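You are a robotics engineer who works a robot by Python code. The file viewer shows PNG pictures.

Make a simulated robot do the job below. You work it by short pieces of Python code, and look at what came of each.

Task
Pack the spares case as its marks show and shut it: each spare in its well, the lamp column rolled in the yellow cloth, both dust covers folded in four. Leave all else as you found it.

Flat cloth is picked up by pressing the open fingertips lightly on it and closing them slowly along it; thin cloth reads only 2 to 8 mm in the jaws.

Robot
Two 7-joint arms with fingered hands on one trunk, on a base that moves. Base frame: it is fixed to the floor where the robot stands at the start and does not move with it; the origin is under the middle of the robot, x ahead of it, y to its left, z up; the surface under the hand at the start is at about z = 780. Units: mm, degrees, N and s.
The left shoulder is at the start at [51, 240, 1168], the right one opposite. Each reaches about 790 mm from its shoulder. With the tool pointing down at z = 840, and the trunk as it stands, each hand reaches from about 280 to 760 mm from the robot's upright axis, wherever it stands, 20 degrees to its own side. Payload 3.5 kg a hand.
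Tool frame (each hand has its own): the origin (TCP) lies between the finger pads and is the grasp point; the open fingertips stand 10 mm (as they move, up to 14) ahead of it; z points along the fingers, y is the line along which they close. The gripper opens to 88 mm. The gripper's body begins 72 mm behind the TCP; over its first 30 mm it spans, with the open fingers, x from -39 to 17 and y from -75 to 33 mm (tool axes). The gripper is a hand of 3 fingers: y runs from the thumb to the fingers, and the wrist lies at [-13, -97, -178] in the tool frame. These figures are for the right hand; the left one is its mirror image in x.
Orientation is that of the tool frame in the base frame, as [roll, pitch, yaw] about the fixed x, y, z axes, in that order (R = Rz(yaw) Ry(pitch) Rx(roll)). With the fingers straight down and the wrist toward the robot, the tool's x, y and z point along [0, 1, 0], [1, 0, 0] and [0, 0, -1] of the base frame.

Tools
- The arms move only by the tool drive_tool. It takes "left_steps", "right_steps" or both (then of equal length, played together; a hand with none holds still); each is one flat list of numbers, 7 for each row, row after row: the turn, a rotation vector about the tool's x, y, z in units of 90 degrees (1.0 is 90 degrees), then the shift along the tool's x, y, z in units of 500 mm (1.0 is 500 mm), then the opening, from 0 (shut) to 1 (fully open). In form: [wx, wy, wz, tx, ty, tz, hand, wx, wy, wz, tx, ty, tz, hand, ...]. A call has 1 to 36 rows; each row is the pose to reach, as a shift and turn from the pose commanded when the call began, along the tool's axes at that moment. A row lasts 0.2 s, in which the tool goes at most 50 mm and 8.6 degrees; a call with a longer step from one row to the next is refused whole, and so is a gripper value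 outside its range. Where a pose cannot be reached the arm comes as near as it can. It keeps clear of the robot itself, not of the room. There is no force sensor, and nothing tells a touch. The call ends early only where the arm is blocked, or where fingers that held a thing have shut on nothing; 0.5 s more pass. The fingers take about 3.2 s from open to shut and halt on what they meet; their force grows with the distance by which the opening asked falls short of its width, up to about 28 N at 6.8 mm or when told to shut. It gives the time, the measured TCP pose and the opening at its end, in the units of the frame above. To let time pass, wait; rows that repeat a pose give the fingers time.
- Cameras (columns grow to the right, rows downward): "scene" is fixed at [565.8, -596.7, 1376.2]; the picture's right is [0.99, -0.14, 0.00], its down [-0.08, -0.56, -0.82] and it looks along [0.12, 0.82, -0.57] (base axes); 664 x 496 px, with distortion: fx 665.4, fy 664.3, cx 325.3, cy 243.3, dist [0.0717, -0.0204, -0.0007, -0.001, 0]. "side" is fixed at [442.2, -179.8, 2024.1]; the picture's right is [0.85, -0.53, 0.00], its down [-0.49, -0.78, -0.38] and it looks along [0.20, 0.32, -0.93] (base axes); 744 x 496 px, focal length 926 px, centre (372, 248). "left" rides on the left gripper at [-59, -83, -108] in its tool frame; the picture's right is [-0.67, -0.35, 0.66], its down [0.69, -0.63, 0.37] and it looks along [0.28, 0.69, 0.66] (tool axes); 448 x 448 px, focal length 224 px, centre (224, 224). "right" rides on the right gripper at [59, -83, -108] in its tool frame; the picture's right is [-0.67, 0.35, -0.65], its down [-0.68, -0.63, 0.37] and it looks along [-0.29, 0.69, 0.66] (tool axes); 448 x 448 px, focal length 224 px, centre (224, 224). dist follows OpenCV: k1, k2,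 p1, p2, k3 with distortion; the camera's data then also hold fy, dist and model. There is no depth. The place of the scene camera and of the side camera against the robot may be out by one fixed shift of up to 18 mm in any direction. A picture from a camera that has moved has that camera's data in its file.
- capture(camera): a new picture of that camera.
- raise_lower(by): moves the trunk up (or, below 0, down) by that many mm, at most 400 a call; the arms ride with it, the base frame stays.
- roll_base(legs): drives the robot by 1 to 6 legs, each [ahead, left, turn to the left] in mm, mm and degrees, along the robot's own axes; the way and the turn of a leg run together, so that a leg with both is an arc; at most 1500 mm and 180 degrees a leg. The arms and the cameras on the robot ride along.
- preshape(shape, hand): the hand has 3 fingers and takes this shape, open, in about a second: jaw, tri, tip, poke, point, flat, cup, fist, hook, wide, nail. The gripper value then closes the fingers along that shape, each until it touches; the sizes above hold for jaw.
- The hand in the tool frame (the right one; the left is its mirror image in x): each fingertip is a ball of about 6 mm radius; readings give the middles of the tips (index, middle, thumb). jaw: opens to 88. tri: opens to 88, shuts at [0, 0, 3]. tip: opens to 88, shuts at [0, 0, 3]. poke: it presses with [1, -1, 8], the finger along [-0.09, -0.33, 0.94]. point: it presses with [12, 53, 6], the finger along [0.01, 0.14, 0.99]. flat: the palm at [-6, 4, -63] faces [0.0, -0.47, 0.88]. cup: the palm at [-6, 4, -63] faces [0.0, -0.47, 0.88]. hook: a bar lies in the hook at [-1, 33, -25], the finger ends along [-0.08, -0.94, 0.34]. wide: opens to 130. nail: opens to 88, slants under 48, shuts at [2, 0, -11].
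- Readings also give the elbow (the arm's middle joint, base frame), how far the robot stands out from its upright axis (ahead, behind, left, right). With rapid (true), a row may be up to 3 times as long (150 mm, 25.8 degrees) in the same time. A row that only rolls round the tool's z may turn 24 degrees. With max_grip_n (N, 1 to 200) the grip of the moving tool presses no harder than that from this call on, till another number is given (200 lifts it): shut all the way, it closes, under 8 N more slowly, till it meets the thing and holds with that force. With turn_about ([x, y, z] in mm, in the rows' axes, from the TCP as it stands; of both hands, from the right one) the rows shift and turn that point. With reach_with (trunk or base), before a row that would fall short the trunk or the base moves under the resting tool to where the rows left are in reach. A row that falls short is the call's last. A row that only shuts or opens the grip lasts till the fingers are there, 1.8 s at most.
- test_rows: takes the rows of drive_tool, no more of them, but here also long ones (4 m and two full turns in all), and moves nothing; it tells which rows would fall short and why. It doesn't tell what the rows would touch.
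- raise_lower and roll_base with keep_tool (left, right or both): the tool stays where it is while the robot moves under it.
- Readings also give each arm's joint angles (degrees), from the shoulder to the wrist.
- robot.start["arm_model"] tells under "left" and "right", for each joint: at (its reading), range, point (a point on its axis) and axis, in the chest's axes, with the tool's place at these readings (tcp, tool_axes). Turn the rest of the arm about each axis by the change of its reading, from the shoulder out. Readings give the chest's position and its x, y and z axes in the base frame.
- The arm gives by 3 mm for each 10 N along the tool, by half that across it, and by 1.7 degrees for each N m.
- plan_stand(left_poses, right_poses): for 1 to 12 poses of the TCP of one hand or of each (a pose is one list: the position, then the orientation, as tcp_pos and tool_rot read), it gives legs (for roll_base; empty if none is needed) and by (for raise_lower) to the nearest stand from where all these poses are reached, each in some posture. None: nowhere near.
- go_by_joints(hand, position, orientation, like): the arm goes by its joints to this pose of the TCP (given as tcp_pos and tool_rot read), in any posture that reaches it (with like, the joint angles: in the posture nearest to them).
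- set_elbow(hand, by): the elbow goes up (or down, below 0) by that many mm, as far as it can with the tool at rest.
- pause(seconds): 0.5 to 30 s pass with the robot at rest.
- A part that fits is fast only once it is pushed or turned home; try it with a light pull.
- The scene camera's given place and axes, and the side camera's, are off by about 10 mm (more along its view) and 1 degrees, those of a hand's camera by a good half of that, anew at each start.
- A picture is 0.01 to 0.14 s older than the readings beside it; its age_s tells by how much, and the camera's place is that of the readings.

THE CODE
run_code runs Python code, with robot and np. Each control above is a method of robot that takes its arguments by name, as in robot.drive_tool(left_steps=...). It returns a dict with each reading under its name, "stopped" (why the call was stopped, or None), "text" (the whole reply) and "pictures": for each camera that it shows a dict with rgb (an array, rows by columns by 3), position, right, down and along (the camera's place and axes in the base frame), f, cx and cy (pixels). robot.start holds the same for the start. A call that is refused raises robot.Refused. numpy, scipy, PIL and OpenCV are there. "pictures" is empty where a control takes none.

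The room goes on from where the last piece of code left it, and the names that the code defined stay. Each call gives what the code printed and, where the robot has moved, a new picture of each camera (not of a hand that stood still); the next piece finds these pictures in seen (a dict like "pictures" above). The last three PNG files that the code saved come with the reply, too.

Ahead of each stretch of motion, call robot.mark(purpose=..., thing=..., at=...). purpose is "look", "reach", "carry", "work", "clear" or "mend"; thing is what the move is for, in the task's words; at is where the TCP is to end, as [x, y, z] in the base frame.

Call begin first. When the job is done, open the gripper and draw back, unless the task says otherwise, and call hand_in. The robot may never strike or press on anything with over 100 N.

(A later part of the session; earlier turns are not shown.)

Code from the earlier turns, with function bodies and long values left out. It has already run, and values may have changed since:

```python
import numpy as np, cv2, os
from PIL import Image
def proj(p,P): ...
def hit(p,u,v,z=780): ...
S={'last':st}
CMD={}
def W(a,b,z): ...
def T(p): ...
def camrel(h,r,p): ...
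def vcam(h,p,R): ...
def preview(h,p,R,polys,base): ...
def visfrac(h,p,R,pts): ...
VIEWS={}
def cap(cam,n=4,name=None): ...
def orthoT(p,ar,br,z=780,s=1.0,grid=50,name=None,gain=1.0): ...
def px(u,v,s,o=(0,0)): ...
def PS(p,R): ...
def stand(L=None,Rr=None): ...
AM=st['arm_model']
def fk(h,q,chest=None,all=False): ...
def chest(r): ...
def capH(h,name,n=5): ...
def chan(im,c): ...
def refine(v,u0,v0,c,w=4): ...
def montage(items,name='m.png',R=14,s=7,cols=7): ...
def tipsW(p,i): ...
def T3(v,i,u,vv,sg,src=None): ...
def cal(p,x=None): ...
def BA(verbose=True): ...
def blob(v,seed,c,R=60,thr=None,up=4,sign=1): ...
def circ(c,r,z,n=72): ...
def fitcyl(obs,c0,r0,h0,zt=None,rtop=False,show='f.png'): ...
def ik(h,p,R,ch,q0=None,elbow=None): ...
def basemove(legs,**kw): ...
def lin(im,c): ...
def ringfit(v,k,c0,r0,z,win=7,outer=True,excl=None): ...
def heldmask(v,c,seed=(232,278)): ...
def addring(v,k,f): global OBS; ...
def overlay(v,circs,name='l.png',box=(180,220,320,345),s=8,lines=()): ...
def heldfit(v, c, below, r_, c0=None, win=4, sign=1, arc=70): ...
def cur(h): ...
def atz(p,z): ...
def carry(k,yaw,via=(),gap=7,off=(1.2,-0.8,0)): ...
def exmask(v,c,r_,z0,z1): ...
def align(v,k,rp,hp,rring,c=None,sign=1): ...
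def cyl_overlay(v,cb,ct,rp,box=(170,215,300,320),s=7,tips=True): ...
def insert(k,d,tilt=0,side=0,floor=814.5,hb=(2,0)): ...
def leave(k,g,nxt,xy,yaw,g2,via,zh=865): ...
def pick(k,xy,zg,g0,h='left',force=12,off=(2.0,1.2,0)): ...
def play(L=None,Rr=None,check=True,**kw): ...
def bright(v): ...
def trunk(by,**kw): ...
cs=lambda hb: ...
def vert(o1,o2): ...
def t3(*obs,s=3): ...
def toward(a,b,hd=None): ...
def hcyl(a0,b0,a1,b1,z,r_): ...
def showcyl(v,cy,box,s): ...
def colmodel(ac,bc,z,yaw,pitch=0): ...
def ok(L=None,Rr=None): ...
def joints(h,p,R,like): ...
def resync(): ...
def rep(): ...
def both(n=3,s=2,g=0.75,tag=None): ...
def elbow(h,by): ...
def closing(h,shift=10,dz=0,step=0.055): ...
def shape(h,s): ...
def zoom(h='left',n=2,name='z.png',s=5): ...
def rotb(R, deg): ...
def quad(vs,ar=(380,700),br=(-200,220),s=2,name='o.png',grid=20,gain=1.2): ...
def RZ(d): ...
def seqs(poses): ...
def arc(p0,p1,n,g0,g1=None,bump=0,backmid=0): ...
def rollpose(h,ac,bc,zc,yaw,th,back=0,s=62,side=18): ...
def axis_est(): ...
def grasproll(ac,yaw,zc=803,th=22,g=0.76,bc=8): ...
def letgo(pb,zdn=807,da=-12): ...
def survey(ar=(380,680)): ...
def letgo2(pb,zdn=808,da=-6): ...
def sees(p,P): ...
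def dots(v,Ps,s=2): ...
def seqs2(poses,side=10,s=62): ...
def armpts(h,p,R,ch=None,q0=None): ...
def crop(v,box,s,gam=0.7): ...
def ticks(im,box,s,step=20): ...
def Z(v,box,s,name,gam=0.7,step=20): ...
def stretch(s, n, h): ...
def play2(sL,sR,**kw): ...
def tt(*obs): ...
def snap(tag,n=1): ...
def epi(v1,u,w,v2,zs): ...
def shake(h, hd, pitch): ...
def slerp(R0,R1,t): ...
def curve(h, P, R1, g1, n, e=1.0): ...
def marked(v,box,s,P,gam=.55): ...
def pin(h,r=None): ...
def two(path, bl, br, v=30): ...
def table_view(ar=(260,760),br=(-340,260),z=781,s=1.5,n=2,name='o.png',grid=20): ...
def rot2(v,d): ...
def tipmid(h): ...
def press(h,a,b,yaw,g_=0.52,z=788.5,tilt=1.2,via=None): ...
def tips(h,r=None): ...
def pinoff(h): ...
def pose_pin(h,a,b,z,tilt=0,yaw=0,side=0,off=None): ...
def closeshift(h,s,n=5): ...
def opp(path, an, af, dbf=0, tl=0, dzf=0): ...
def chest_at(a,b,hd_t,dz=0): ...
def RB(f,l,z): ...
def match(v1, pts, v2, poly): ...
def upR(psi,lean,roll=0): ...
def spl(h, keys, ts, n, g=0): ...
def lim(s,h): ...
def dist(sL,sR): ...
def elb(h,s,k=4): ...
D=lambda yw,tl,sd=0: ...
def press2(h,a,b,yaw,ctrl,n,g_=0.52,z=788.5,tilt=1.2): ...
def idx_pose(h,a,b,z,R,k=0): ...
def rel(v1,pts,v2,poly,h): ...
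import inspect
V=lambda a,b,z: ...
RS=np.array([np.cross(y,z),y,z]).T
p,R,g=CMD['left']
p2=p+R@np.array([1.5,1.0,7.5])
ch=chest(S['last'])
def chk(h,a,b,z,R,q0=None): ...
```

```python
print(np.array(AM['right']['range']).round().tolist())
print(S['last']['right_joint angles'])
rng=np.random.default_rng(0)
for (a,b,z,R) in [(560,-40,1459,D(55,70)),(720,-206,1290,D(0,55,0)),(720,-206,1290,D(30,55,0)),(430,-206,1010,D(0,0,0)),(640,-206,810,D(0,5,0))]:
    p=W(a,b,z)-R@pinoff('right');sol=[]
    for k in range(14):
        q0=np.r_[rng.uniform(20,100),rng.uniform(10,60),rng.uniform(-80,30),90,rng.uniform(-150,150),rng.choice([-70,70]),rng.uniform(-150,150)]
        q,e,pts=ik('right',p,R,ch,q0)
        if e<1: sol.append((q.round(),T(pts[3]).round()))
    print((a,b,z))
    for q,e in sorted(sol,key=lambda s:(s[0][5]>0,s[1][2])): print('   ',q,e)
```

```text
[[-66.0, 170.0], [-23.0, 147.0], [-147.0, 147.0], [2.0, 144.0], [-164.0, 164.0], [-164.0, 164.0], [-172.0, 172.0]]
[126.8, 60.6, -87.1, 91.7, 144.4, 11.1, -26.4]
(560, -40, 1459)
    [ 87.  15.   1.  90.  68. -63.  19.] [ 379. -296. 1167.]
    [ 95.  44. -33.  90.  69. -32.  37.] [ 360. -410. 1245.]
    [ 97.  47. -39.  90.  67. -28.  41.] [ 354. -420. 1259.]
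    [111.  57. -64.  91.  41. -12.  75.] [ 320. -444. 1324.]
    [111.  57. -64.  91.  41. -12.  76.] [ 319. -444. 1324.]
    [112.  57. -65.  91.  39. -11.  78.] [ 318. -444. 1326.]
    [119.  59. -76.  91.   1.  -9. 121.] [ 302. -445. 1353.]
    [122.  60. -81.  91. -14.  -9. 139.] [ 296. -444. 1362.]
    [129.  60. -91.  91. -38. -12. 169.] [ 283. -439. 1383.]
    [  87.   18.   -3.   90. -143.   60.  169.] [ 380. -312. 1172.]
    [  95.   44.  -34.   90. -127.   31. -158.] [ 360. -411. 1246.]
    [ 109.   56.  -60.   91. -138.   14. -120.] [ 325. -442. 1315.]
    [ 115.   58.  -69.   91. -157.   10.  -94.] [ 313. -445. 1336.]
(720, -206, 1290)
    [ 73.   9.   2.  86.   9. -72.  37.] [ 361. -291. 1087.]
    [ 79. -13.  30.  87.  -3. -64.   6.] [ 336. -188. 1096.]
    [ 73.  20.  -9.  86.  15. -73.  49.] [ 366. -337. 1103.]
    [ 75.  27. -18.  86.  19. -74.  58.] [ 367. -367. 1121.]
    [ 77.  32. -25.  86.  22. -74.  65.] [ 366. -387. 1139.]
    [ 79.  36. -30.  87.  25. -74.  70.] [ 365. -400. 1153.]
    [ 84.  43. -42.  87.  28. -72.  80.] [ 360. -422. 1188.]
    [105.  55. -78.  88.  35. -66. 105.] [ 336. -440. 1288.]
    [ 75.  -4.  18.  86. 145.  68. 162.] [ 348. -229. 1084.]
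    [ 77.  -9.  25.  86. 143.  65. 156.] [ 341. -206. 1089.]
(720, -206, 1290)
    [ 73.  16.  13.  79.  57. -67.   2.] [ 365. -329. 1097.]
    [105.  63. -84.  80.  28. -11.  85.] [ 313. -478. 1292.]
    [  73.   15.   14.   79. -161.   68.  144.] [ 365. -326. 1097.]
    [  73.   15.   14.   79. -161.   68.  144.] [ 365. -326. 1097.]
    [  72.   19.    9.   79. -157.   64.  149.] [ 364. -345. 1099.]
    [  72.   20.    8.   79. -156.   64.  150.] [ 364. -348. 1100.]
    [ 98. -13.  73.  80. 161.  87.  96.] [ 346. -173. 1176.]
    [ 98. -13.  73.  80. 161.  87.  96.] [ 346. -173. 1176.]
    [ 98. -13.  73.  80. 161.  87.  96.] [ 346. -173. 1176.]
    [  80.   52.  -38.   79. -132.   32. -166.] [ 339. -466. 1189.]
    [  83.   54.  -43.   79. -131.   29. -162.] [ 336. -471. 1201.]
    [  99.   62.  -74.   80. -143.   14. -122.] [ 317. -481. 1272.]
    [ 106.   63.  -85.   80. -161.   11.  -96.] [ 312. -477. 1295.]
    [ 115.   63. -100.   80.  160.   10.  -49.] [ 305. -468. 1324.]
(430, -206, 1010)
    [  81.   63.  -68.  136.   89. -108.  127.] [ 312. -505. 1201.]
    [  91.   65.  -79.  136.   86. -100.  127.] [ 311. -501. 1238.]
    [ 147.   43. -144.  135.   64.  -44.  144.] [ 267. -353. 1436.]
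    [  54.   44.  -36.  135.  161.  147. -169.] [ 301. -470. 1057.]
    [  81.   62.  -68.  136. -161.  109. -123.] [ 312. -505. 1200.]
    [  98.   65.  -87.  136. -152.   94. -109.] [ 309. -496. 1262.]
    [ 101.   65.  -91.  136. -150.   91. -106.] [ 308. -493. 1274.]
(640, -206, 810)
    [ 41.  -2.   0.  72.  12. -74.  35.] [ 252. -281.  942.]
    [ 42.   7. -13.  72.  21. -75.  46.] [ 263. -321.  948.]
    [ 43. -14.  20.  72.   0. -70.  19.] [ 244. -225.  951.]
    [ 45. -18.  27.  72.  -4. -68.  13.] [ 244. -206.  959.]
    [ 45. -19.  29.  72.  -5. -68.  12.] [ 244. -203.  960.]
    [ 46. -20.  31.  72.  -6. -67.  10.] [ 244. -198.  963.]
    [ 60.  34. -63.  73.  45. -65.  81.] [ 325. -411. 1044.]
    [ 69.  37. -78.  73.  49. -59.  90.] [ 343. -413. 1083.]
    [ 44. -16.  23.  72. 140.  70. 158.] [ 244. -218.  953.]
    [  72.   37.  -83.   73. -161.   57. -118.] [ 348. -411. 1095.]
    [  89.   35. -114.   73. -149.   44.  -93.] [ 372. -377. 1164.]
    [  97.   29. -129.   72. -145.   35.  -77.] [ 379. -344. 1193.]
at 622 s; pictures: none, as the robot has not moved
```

```python
q0=np.array(S['last']['right_joint angles'])
Rg=D(10,55,0);pg=W(720,-200,1300)-Rg@pinoff('right')
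q1,e,_=ik('right',pg,Rg,ch,[95,50,-60,88,35,-66,90]);print(q1.round(),e)
pa,Ra=fk('right',q0,ch)[:2];print(pa-CMD['right'][0])
N=16;sR=[]
for i in range(1,N+1):
    t=i/N;q=q0+(q1-q0)*t
    p,R,pts=fk('right',q,ch,True);print(i,q.round(),T(p).round(),[T(R[:,k]*100+W(0,0,0)).round() for k in (1,2)],round(np.linalg.norm(p-pin('left'))))
    sR.append((p+(1-t)*(CMD['right'][0]-pa),R,0))
print(lim(sR,'right'),ok(Rr=sR))
```

```text
[ 94.  54. -60.  86.  34. -54.  85.] 6.0489099992585734e-05
[-2.22 -0.43  2.41]
1 [125.  60. -85.  91. 138.   7. -19.] [ 555.  -39. 1449.] [array([20., 33., 92.]), array([ 51.,  77., -38.])] 295
2 [123.  60. -84.  91. 131.   3. -13.] [ 556.  -36. 1433.] [array([20., 38., 90.]), array([ 48.,  76., -43.])] 279
3 [121.  59. -82.  91. 124.  -1.  -6.] [ 560.  -36. 1415.] [array([22., 43., 88.]), array([ 47.,  74., -48.])] 262
4 [119.  59. -80.  90. 117.  -5.   1.] [ 565.  -38. 1398.] [array([24., 47., 85.]), array([ 46.,  72., -52.])] 246
5 [117.  59. -79.  90. 110.  -9.   8.] [ 573.  -41. 1381.] [array([27., 50., 82.]), array([ 46.,  68., -57.])] 232
6 [115.  58. -77.  90. 103. -13.  15.] [ 582.  -47. 1365.] [array([30., 53., 79.]), array([ 47.,  64., -61.])] 220
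7 [113.  58. -75.  89.  96. -17.  22.] [ 594.  -55. 1350.] [array([35., 54., 77.]), array([ 48.,  60., -64.])] 211
8 [110.  58. -74.  89.  89. -21.  29.] [ 607.  -65. 1337.] [array([39., 54., 74.]), array([ 50.,  55., -67.])] 206
9 [108.  57. -72.  89.  83. -25.  36.] [ 621.  -76. 1325.] [array([44., 53., 73.]), array([ 53.,  50., -68.])] 206
10 [106.  57. -70.  88.  76. -29.  43.] [ 636.  -89. 1315.] [array([48., 51., 72.]), array([ 56.,  45., -70.])] 211
11 [104.  56. -68.  88.  69. -33.  50.] [ 651. -104. 1308.] [array([52., 47., 71.]), array([ 60.,  40., -70.])] 221
12 [102.  56. -67.  88.  62. -37.  57.] [ 666. -121. 1302.] [array([56., 41., 72.]), array([ 63.,  35., -69.])] 235
13 [100.  56. -65.  87.  55. -41.  64.] [ 681. -139. 1299.] [array([58., 35., 73.]), array([ 68.,  30., -68.])] 253
14 [ 98.  55. -63.  87.  48. -46.  71.] [ 695. -158. 1299.] [array([59., 27., 76.]), array([ 72.,  24., -65.])] 273
15 [ 96.  55. -62.  87.  41. -50.  78.] [ 707. -179. 1300.] [array([59., 19., 79.]), array([ 76.,  19., -62.])] 295
16 [ 94.  54. -60.  86.  34. -54.  85.] [ 718. -200. 1304.] [array([56., 10., 82.]), array([ 81.,  14., -57.])] 318
(np.float64(24.1), np.float64(6.5)) True
at 622 s; pictures: scene, side
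```

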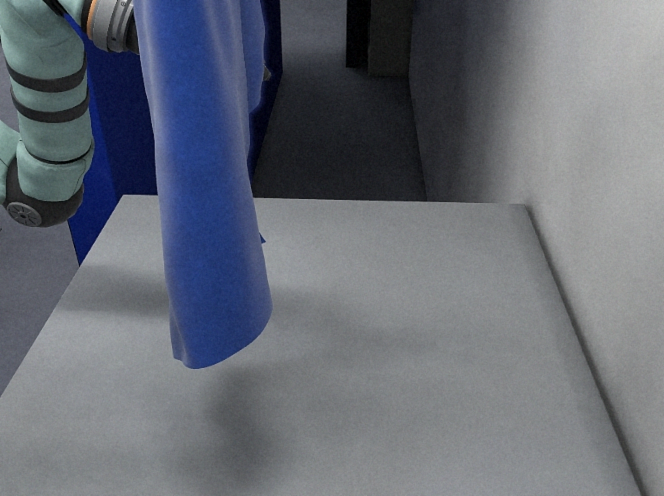

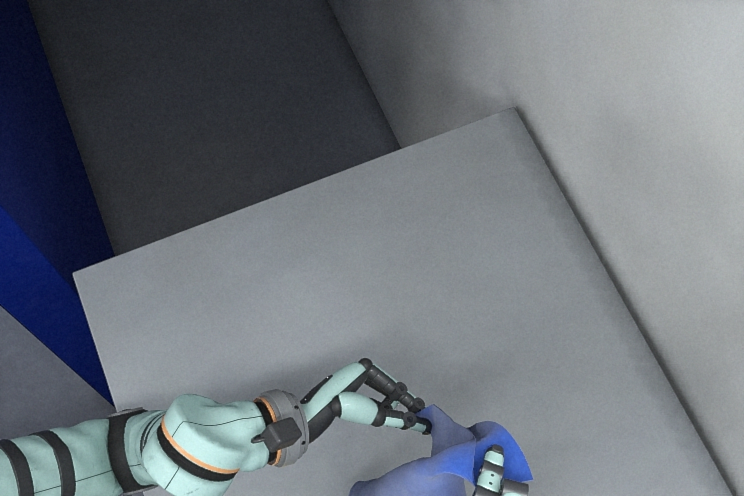

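```python
N=20;sR=[]
pb=fk('right',q1,ch)[0]
for i in range(1,N+1):
    t=i/N;t=t*t*(3-2*t)*0.5+t*0.5;q=q0+(q1-q0)*t
    p,R=fk('right',q,ch)[:2];sR.append((p+(1-t)*(CMD['right'][0]-pa),R,0))
RL=D(-5,55,-8)
sL=spl('left',[(598,112,1222,slerp(RS,RL,0.25)),(648,158,1280,slerp(RS,RL,0.55)),(698,150,1300,slerp(RS,RL,0.85)),(720,132,1300,RL)],[5,10,15,20],20)
print(lim(sL,'left'),lim(sR,'right'),dist(sL,sR));print([round(max(T(a[0])[2]-457,T(b[0])[2]-590)) for a,b in zip(sL,sR)])
ext=[(W(650,-200,1190),D(0,40,-10),0),(W(520,-200,1080),D(0,15,-15),0),(W(430,-200,1010),D(0,0,-15),0),(W(520,-200,950),D(0,0,-15),0),(W(640,-200,810),D(0,5,-15),0)]
print(ok(Rr=sR+ext));print(ok(L=sL,Rr=sR));elb('left',sL)
```

```text
(np.float64(19.3), np.float64(5.7)) (np.float64(21.8), np.float64(4.8)) [291, 278, 264, 250, 237, 226, 220, 219, 223, 230, 240, 251, 262, 273, 284, 296, 307, 317, 326, 332]
[865, 857, 846, 833, 819, 804, 793, 805, 816, 826, 833, 838, 842, 844, 846, 846, 846, 846, 846, 845]
True
True
left 3 [  53.   24.   -2.  121.   48. -113.  135.] 0.0 [ 306.  244. 1015.] [ 397.  139. 1267.]
left 7 [ 58.  37.  -2. 111.  50. -97. 110.] 0.0 [ 312.  297. 1067.] [ 428.  185. 1305.]
left 11 [ 64.  44.  -7.  98.  47. -77.  82.] 0.0 [ 319.  314. 1111.] [ 471.  203. 1327.]
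left 15 [ 69.  46. -15.  89.  44. -61.  60.] 0.0 [ 326.  312. 1135.] [ 506.  196. 1327.]
left 19 [ 72.  46. -20.  85.  43. -53.  49.] 0.0 [ 331.  308. 1146.] [ 522.  187. 1323.]
at 622 s; pictures: scene, side
```

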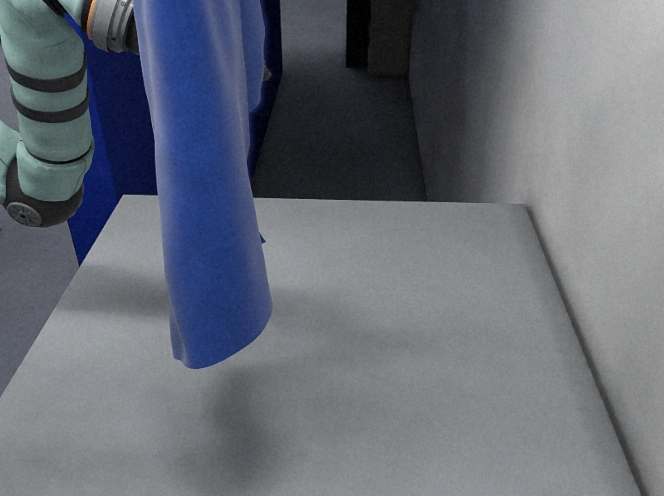

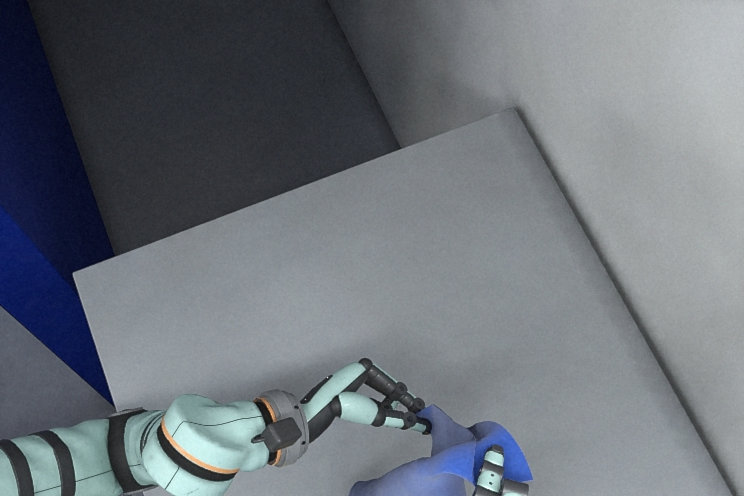

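```python
sL=spl('left',[(598,112,1226,slerp(RS,RL,0.25)),(648,152,1284,slerp(RS,RL,0.55)),(698,144,1302,slerp(RS,RL,0.85)),(720,124,1300,RL)],[5,10,15,20],20)
robot.mark(purpose='mend',thing='blue dust cover',at=sL[-1][0].tolist())
r=play(L=sL,Rr=sR)
snap('c5',1)
```

```text
t=628.2 stop=None
 left: [726.3, 5.7, 1302.4] [124.7, 4.5, 69.2] w=0.0 el=[376.0, 248.0, 1148.0] q=[72.2, 45.8, -20.7, 86.7, 42.2, -54.5, 50.8]
 right: [675.4, -316.2, 1304.6] [125.0, 0.2, 90.7] w=0.0 el=[253.0, -507.0, 1261.0] q=[96.6, 56.0, -64.1, 87.2, 34.4, -52.7, 87.5]
 base=[0.1, -79.4, -8.8] chest=[3.6, -80.0, 1181.6] trunk=[-256.0, 198.0]
at 629 s; pictures: scene, right, left, side
```

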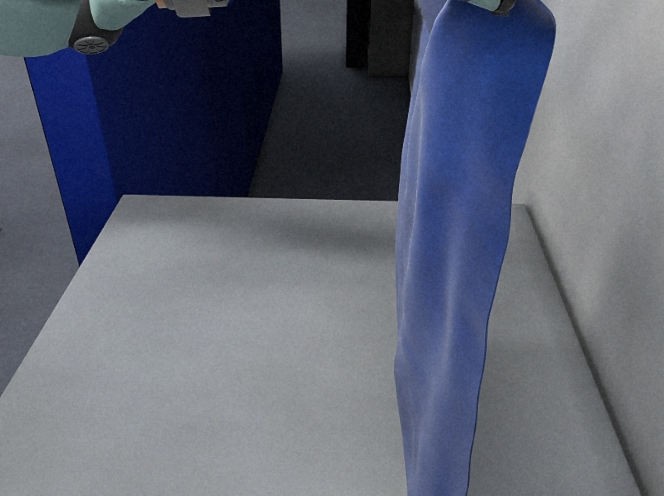

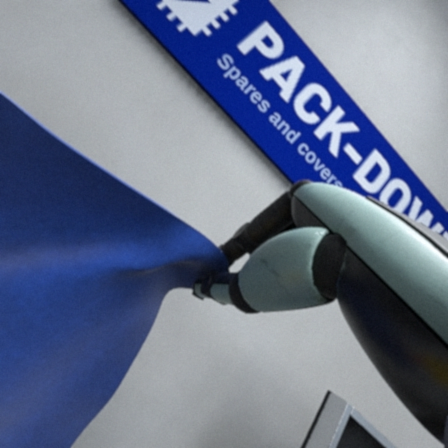

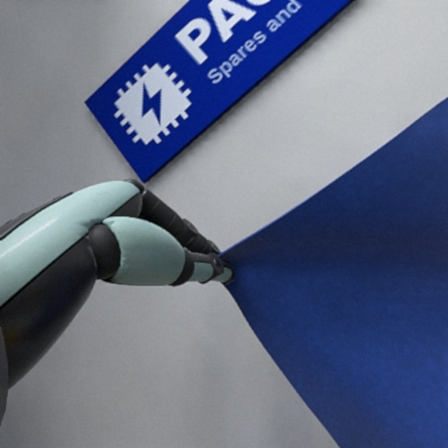

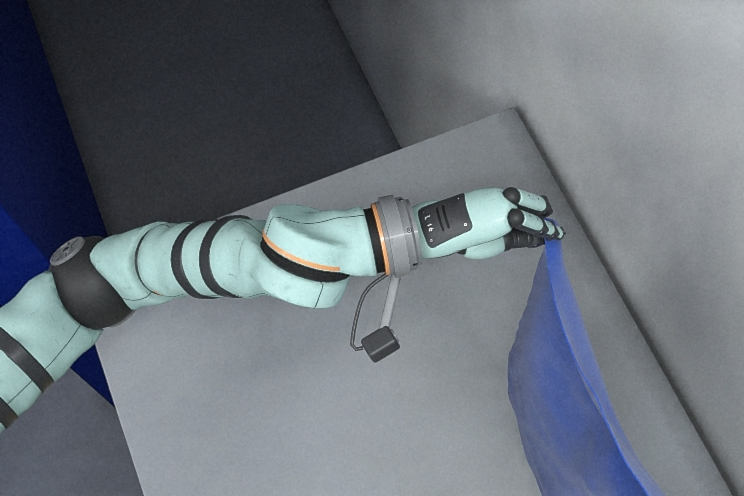

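```python
snap('c6',2)
a=ticks(crop('rc6',(100,190,280,350),4,0.5),(100,190,280,350),4,20);b=ticks(crop('lc6',(160,190,340,350),4,0.5),(160,190,340,350),4,20)
Image.fromarray(np.hstack([b,a])).save('a.png')
Z('scc6',(360,0,600,496),2,'b.png',0.7,20)
Z('sic6',(480,200,700,496),4,'c.png',0.7,20)
```

```text
at 630 s; pictures: a.png, b.png, c.png
```

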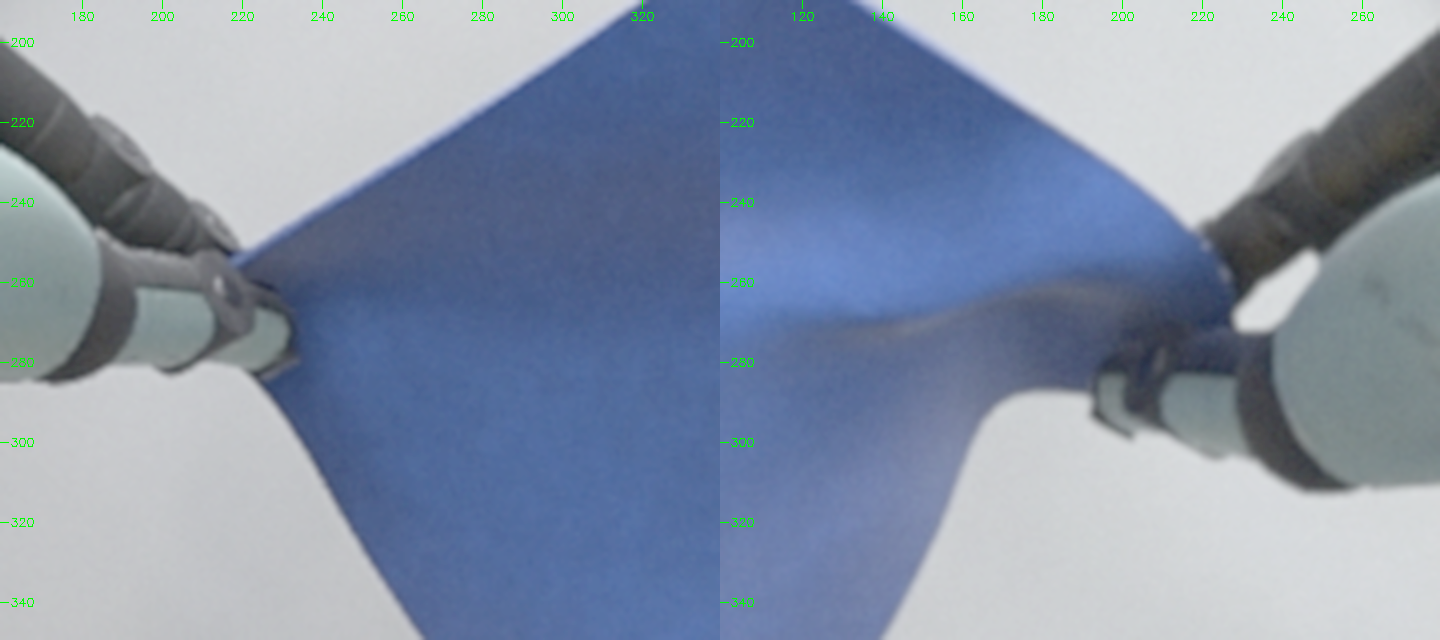

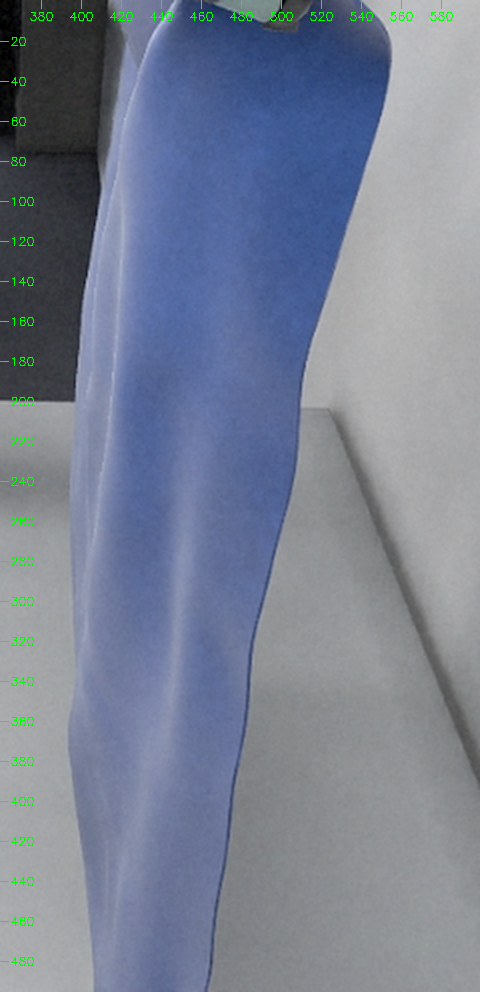

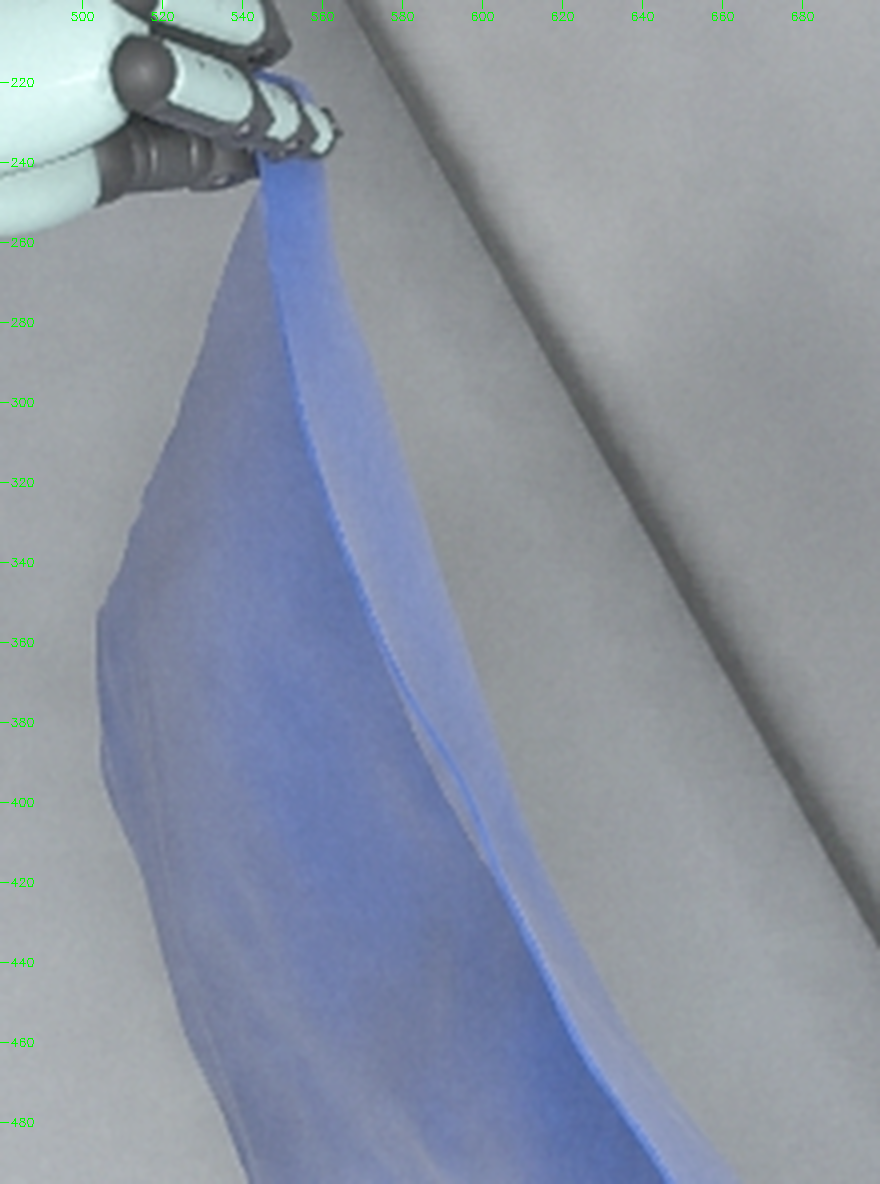

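```python
Z('rc6',(0,60,300,448),3,'a.png',0.5,20)
polyS=[(520,-30),(548,5),(555,30),(548,65),(530,125),(510,190),(507,235),(484,320),(482,360),(470,420),(463,496)]
rel('rc6',[(185,287),(168,290),(155,318),(140,350),(110,403),(75,445)],'scc6',polyS,'right')
print('top hem');polyT=[(545,240),(548,275),(557,310),(575,360),(595,400),(620,455),(648,496)]
match('lc6',[(250,238),(300,202),(350,170),(400,133),(447,98)],'sic6',polyT)
print('left hem');match('lc6',[(235,295),(265,350),(300,397),(338,446)],'sic6',[(545,245),(530,290),(515,325),(504,355)])
print(T(pin('left')),T(pin('right')))
```

```text
(185, 287) [ 744. -200. 1285.] [-4.  0. 28.] [552.  20.] 0.2
(168, 290) [ 748. -193. 1275.] [ 2. -5. 38.] [553.  38.] 0.0
(155, 318) [ 745. -199. 1256.] [ -4. -22.  46.] [542.  83.] 0.7
(140, 350) [ 741. -206. 1236.] [ -9. -42.  53.] [528. 130.] 0.6
(110, 403) [ 736. -213. 1205.] [-15. -71.  66.] [510. 195.] 0.0
(75, 445) [ 738. -214. 1175.] [-17. -94.  84.] [504. 246.] 0.8
top hem
(250, 238) [ 698.   96. 1304.] [548. 276.] 0.5
(300, 202) [ 691.   63. 1302.] [559. 315.] 1.4
(350, 170) [ 688.   35. 1299.] [571. 350.] 0.1
(400, 133) [ 687.    7. 1299.] [586. 382.] 0.4
(447, 98) [ 686.  -17. 1298.] [600. 411.] 0.6
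left hem
(235, 295) [ 715.  127. 1282.] [544. 247.] 0.5
(265, 350) [ 726.  136. 1240.] [543. 251.] 0.4
(300, 397) [ 730.  137. 1203.] [539. 264.] 0.6
(338, 446) [ 731.  136. 1167.] [534. 278.] 0.1
[ 717.81  124.09 1300.39] [ 720.33 -200.04 1300.61]
at 630 s; pictures: a.png
```

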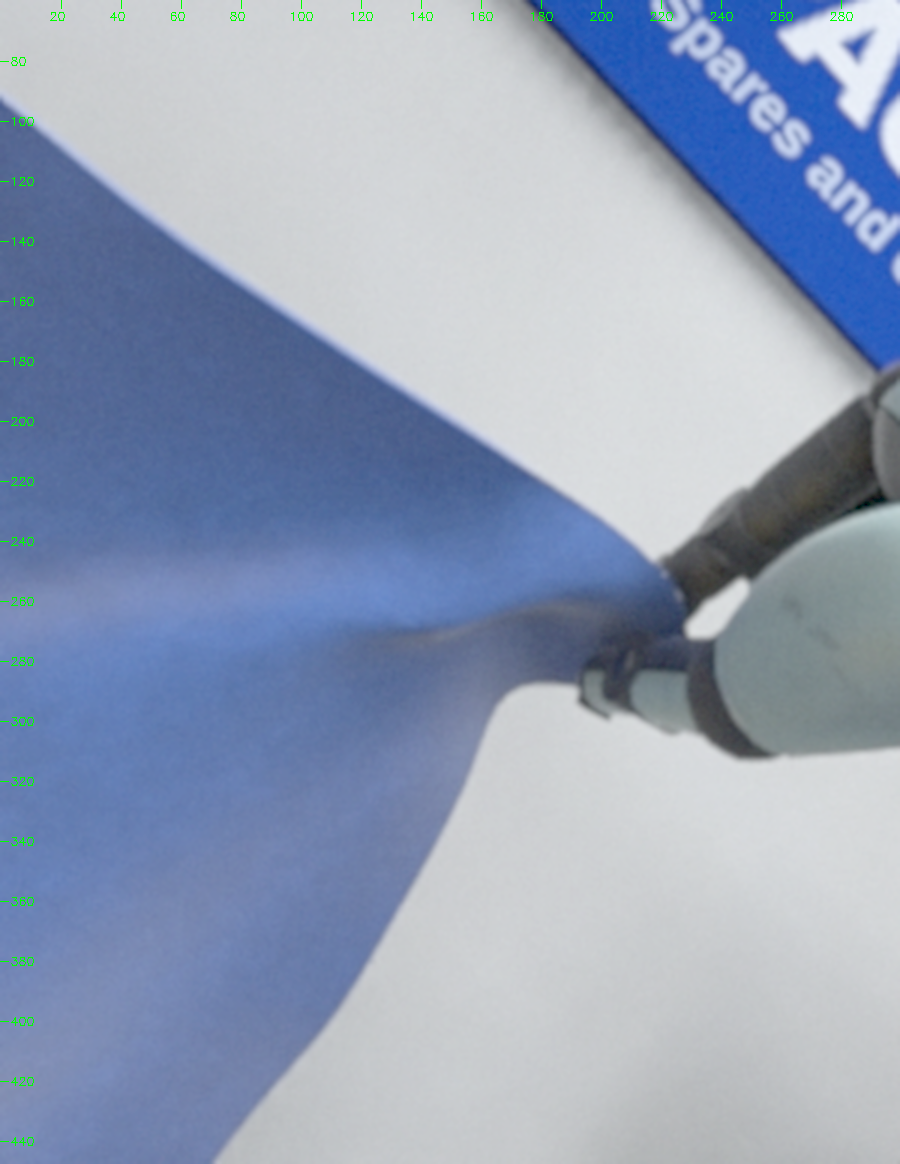

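```python
K=[(758,1287,55),(772,1260,54),(735,1239,48),(680,1223,42),(620,1199,35),(520,1110,19),(455,1048,6),(425,1014,0)];ts=[3,6,9,12,15,22,27,31]
sL=spl('left',[(a,125,z,D(-4,tl,-8)) for a,z,tl in K],ts,31)
sR=spl('right',[(a,-202,z,D(yw,tl,sd)) for (a,z,tl),yw,sd in zip(K,[6,2,0,0,0,0,0,0],[-4,-8,-12,-15,-15,-15,-15,-15])],ts,31)
print(lim(sL,'left'),lim(sR,'right'),dist(sL,sR),ok(L=sL,Rr=sR));elb('left',sL,8);elb('right',sR,8)
```

```text
(np.float64(21.8), np.float64(2.6)) (np.float64(21.7), np.float64(2.8)) [325, 326, 327, 327, 327, 327, 327, 327, 327, 327, 327, 327, 327, 327, 327, 327, 327, 327, 327, 327, 327, 327, 327, 327, 327, 327, 327, 327, 327, 327, 327] True
left 7 [ 72.  42. -24.  78.  41. -50.  48.] 0.0 [ 338.  292. 1137.] [ 556.  177. 1285.]
left 15 [ 60.  56. -20. 113.  64. -85.  72.] 0.0 [ 284.  363. 1122.] [ 428.  176. 1286.]
left 23 [ 49.  65. -23. 131.  80. -98.  89.] 0.0 [ 234.  404. 1116.] [ 359.  173. 1232.]
left 30 [  43.   69.  -27.  138.   87. -101.   97.] 0.0 [ 209.  418. 1112.] [ 331.  170. 1192.]
right 7 [ 96.  43. -66.  76.  34. -75.  92.] 0.0 [ 366. -397. 1239.] [ 551. -183. 1289.]
right 15 [  92.   50.  -61.  109.   68. -118.  108.] 0.0 [ 351. -439. 1233.] [ 426. -167. 1288.]
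right 23 [  91.   53.  -68.  126.   94. -132.  131.] 0.0 [ 344. -454. 1227.] [ 358. -167. 1234.]
right 30 [  88.   52.  -74.  132.  103. -131.  138.] 0.0 [ 345. -453. 1212.] [ 330. -167. 1193.]
at 630 s; pictures: scene, side
```

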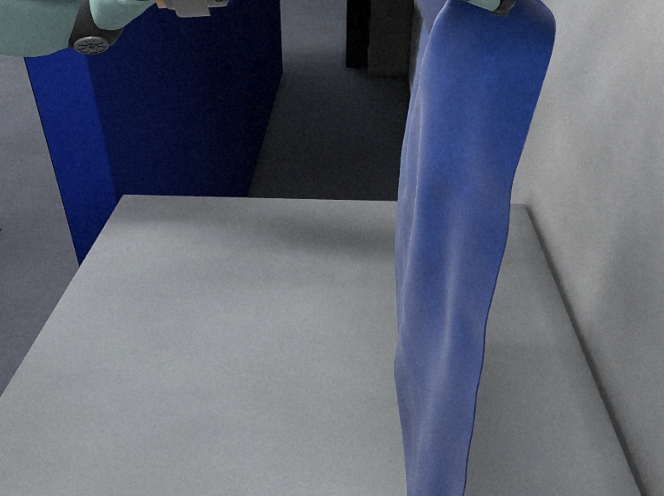

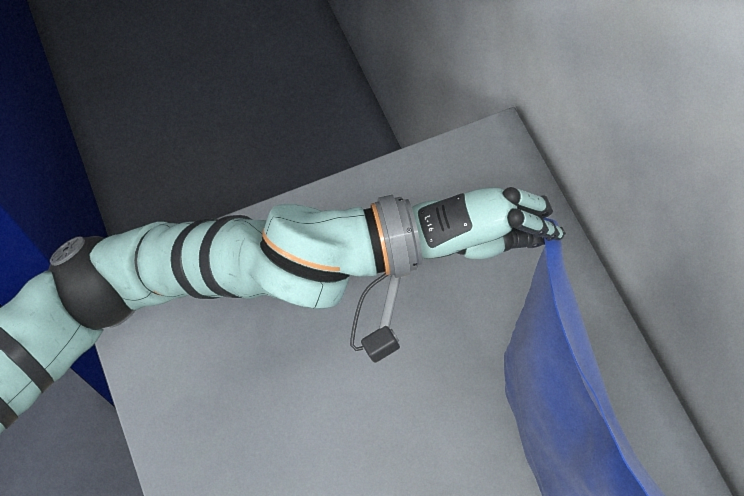

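```python
robot.mark(purpose='mend',thing='blue dust cover',at=sL[-1][0].tolist())
r=play(L=sL,Rr=sR)
snap('c7',2)
```

```text
t=636.3 stop=None
 left: [439.2, 55.4, 1016.3] [-179.9, 8.3, 76.7] w=0.0 el=[273.0, 379.0, 1111.0] q=[42.5, 69.1, -26.1, 138.3, 88.2, -101.2, 97.3]
 right: [388.3, -268.7, 1017.9] [-179.8, 15.0, 80.6] w=0.0 el=[264.0, -505.0, 1208.0] q=[87.7, 52.3, -72.1, 132.4, 104.8, -132.7, 138.6]
 base=[0.1, -79.4, -8.8] chest=[3.0, -79.4, 1179.8] trunk=[-256.0, 198.0]
at 637 s; pictures: scene, right, left, side
```

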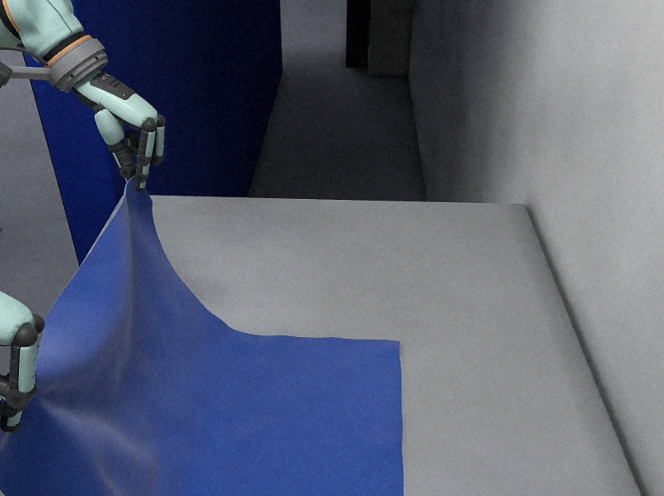

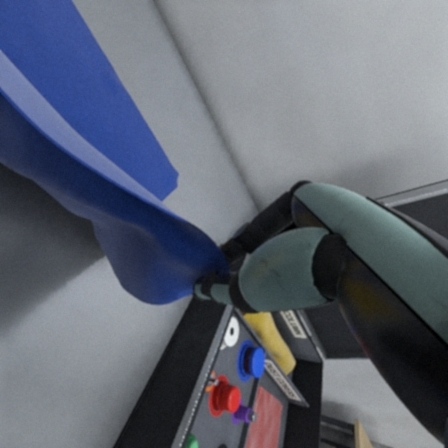

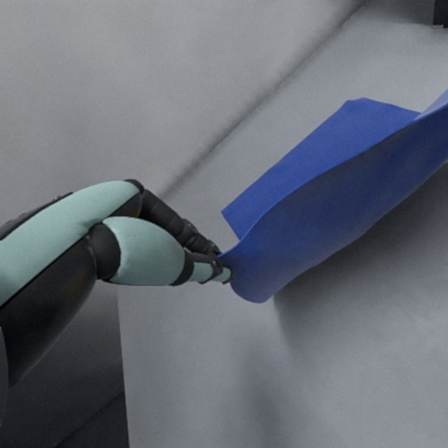

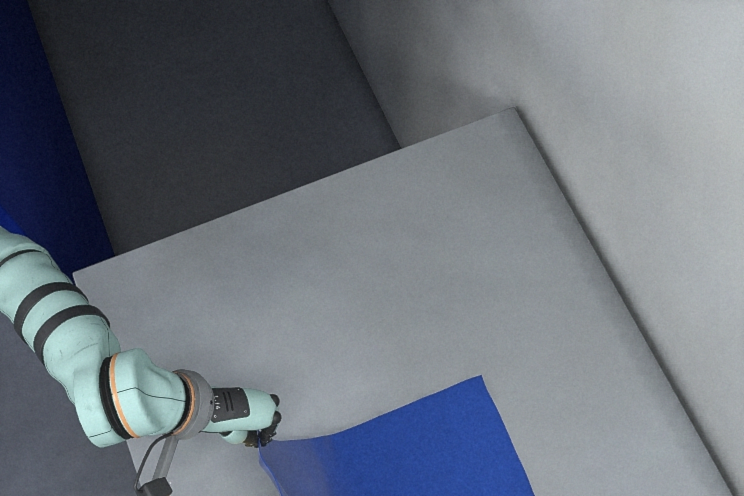

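```python
a=ticks(crop('rc7',(130,140,210,220),8,0.6),(130,140,210,220),8,10);b=ticks(crop('lc7',(320,70,400,150),8,0.6),(320,70,400,150),8,10)
Image.fromarray(np.hstack([b,a])).save('a.png')
for v,pts in [('sic7',[(481,375),(533,495),(340,432),(400,407)]),('scc7',[(400,341),(403,495),(250,334)]),('lc7',[(221,212),(347,101),(362,98),(420,113)]),('rc7',[(72,0),(179,173),(177,188),(163,202)])]:
    print(v,[T(hit(cal(v),u,w,780)).round()[:2].tolist() for u,w in pts])
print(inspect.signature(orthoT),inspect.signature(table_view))
```

```text
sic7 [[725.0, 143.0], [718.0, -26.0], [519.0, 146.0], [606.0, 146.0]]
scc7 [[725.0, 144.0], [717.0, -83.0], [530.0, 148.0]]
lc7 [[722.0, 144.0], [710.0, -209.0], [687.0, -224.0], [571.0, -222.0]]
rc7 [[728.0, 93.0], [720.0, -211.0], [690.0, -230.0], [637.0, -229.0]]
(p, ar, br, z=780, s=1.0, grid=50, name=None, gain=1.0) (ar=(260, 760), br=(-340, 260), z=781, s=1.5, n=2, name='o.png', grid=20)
at 637 s; pictures: a.png
```

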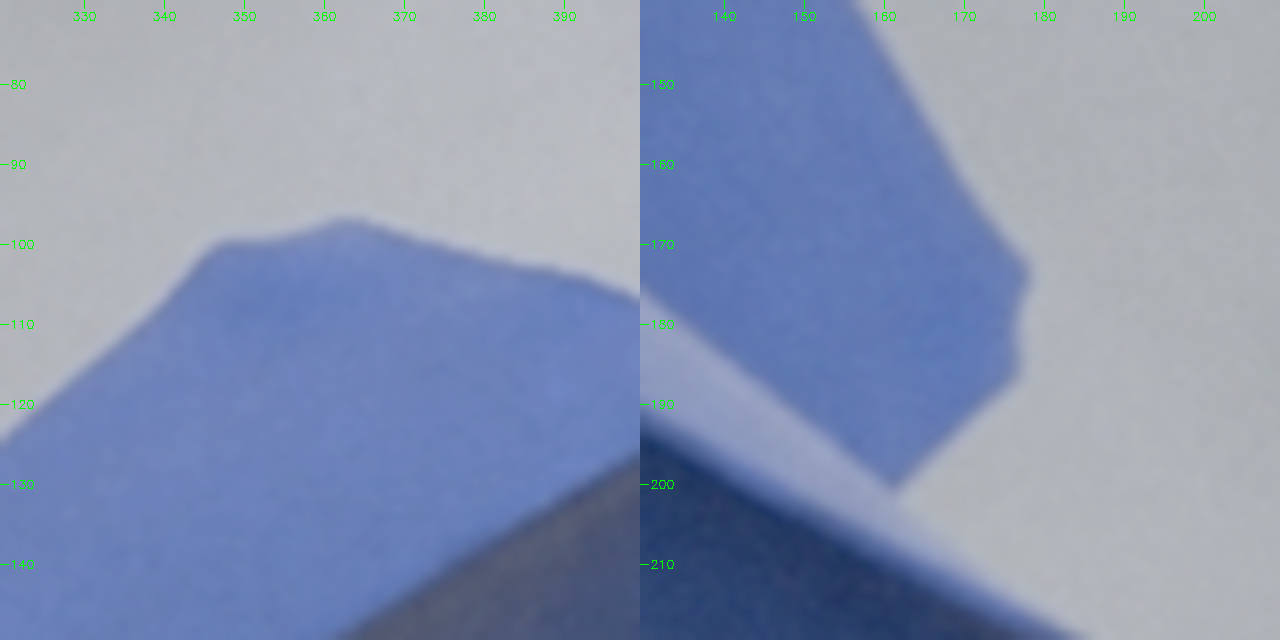

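```python
capH('left','lc8',10);capH('right','rc8',10)
tt(('lc8',346.5,100),('rc8',178,173));tt(('lc8',363,97),('rc8',176.8,186.5));tt(('lc8',354,99.7),('rc8',176.3,180))
tt(('lc8',221,212),('sic7',481,375))
def enh(v,box,s):
    im=VIEWS[v]['rgb'][box[1]:box[3],box[0]:box[2]].astype(float)
    g=im.mean(2);m=im[...,2]-im[...,0]>35;lo,hi=np.percentile(g[m],[2,99]);g=np.clip((g-lo)/(hi-lo)*200+20,0,255)
    return cv2.resize(np.dstack([g]*3).astype(np.uint8),None,fx=s,fy=s,interpolation=cv2.INTER_CUBIC)
Image.fromarray(np.hstack([ticks(enh('lc8',(330,88,380,124),14),(330,88,380,124),14,10),ticks(enh('rc8',(145,160,195,196),14),(145,160,195,196),14,10)])).save('a.png')
```

```text
[ 709.3 -207.3  785.8] [[-0.3, -0.5], [-0.5, 0.3]]
[ 688.6 -226.9  781. ] [[-0.4, -0.6], [-0.6, 0.3]]
[ 701.  -217.3  779.4] [[-0.2, -0.3], [-0.3, 0.2]]
[725.2 143.9 777.2] [[0.1, -0.1], [-0.1, -0.3]]
at 637 s; pictures: a.png
```

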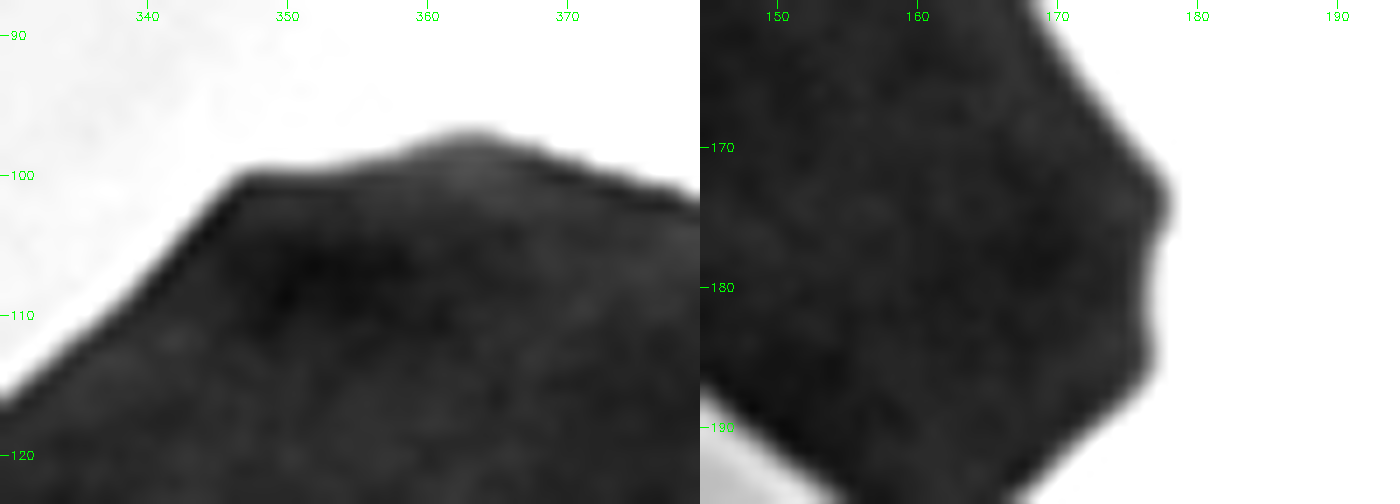

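```python
K=[(423,1060,0),(420,1095,0),(413,1055,0),(410,1005,0),(445,972,1),(500,925,3),(540,885,4)];ts=[3,6,9,12,15,19,23]
sL=spl('left',[(a,125,z,D(-4,tl,-8)) for a,z,tl in K],ts,23)
sR=spl('right',[(a,-202,z-dz,D(0,tl,-15)) for (a,z,tl),dz in zip(K,[6,12,7,2,0,0,0])],ts,23)
print(lim(sL,'left'),lim(sR,'right'),ok(L=sL,Rr=sR));elb('left',sL,6);elb('right',sR,6)
if ok(L=sL,Rr=sR) is True:
    robot.mark(purpose='mend',thing='blue dust cover',at=sL[-1][0].tolist())
    r=play(L=sL,Rr=sR);snap('c9',2)
```

```text
(np.float64(18.9), np.float64(0.5)) (np.float64(18.6), np.float64(0.5)) True
left 5 [  57.   75.  -25.  136.  106. -107.  101.] 0.0 [ 224.  420. 1172.] [ 326.  171. 1273.]
left 11 [  37.   65.  -22.  140.   88. -106.   98.] 0.0 [ 200.  415. 1085.] [ 316.  171. 1183.]
left 17 [ 34.  53. -27. 123.  68. -93.  79.] 0.0 [ 207.  379. 1026.] [ 386.  171. 1110.]
left 22 [ 35.  46. -30. 108.  57. -81.  68.] 0.0 [ 218.  353. 1002.] [ 434.  172. 1055.]
right 5 [  98.   56.  -69.  132.  118. -133.  137.] 0.0 [ 336. -454. 1262.] [ 325. -167. 1262.]
right 11 [  88.   52.  -75.  135.  104. -133.  143.] 0.0 [ 346. -452. 1205.] [ 315. -167. 1182.]
right 17 [  74.   47.  -73.  118.   78. -120.  121.] 0.0 [ 341. -450. 1133.] [ 385. -167. 1111.]
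right 22 [  70.   42.  -75.  104.   63. -105.  110.] 0.0 [ 341. -435. 1105.] [ 433. -167. 1057.]
t=642.3 stop=None
 left: [553.8, 36.8, 887.2] [176.1, 8.1, 76.0] w=0.0 el=[276.0, 321.0, 1017.0] q=[36.4, 49.5, -33.6, 108.8, 57.3, -78.2, 70.4]
 right: [501.2, -287.8, 888.6] [176.0, 15.2, 79.3] w=0.0 el=[260.0, -486.0, 1098.0] q=[68.7, 41.8, -72.7, 104.3, 62.4, -107.4, 109.0]
 base=[0.1, -79.4, -8.8] chest=[3.2, -79.5, 1180.6] trunk=[-256.0, 198.0]
at 643 s; pictures: scene, right, left, side
```

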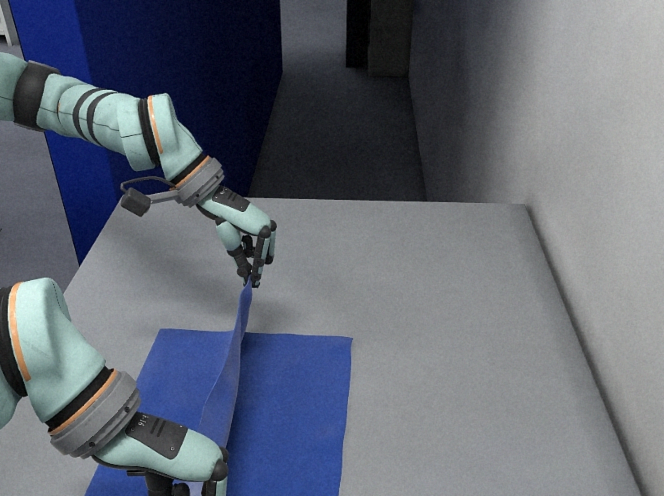

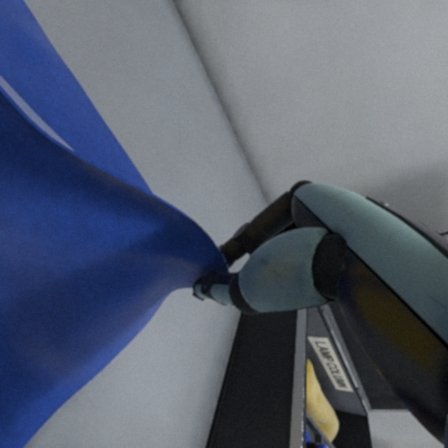

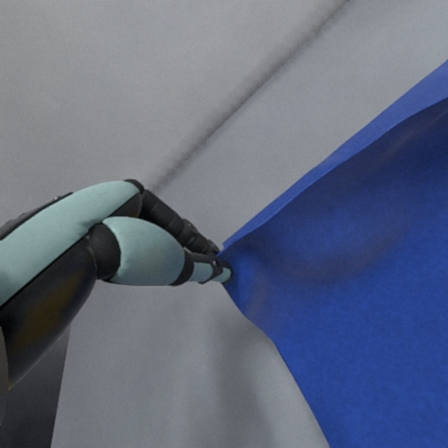

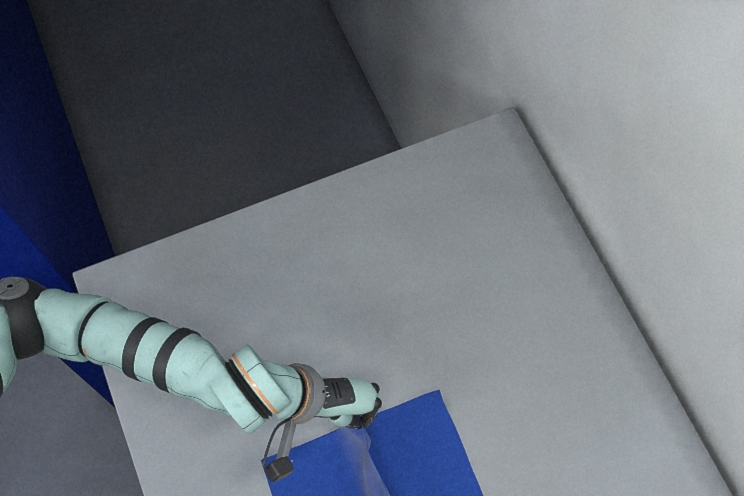

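```python
for v,pts in [('sic9',[(439.5,390),(483,495),(261,461),(272,495)]),('scc9',[(353,338),(341,495),(160,328),(88,492)]),('lc9',[(240,232),(447,58),(350,140),(330,447),(275,345)]),('rc9',[(42,0),(100,108),(152,193),(130,350),(25,447)])]:
    print(v,[T(hit(cal(v),u,w,780)).round()[:2].tolist() for u,w in pts])
Z('rc9',(0,0,280,448),3,'a.png',0.6,20);Z('lc9',(180,40,448,448),3,'b.png',0.6,20);Z('scc9',(60,230,380,496),4,'c.png',0.7,20)
```

```text
sic9 [[664.0, 146.0], [659.0, -1.0], [410.0, 151.0], [408.0, 105.0]]
scc9 [[665.0, 146.0], [655.0, -86.0], [410.0, 155.0], [401.0, -92.0]]
lc9 [[657.0, 118.0], [645.0, -189.0], [650.0, -59.0], [447.0, 154.0], [519.0, 153.0]]
rc9 [[679.0, 12.0], [659.0, -77.0], [647.0, -172.0], [513.0, -256.0], [442.0, -225.0]]
at 643 s; pictures: a.png, b.png, c.png
```

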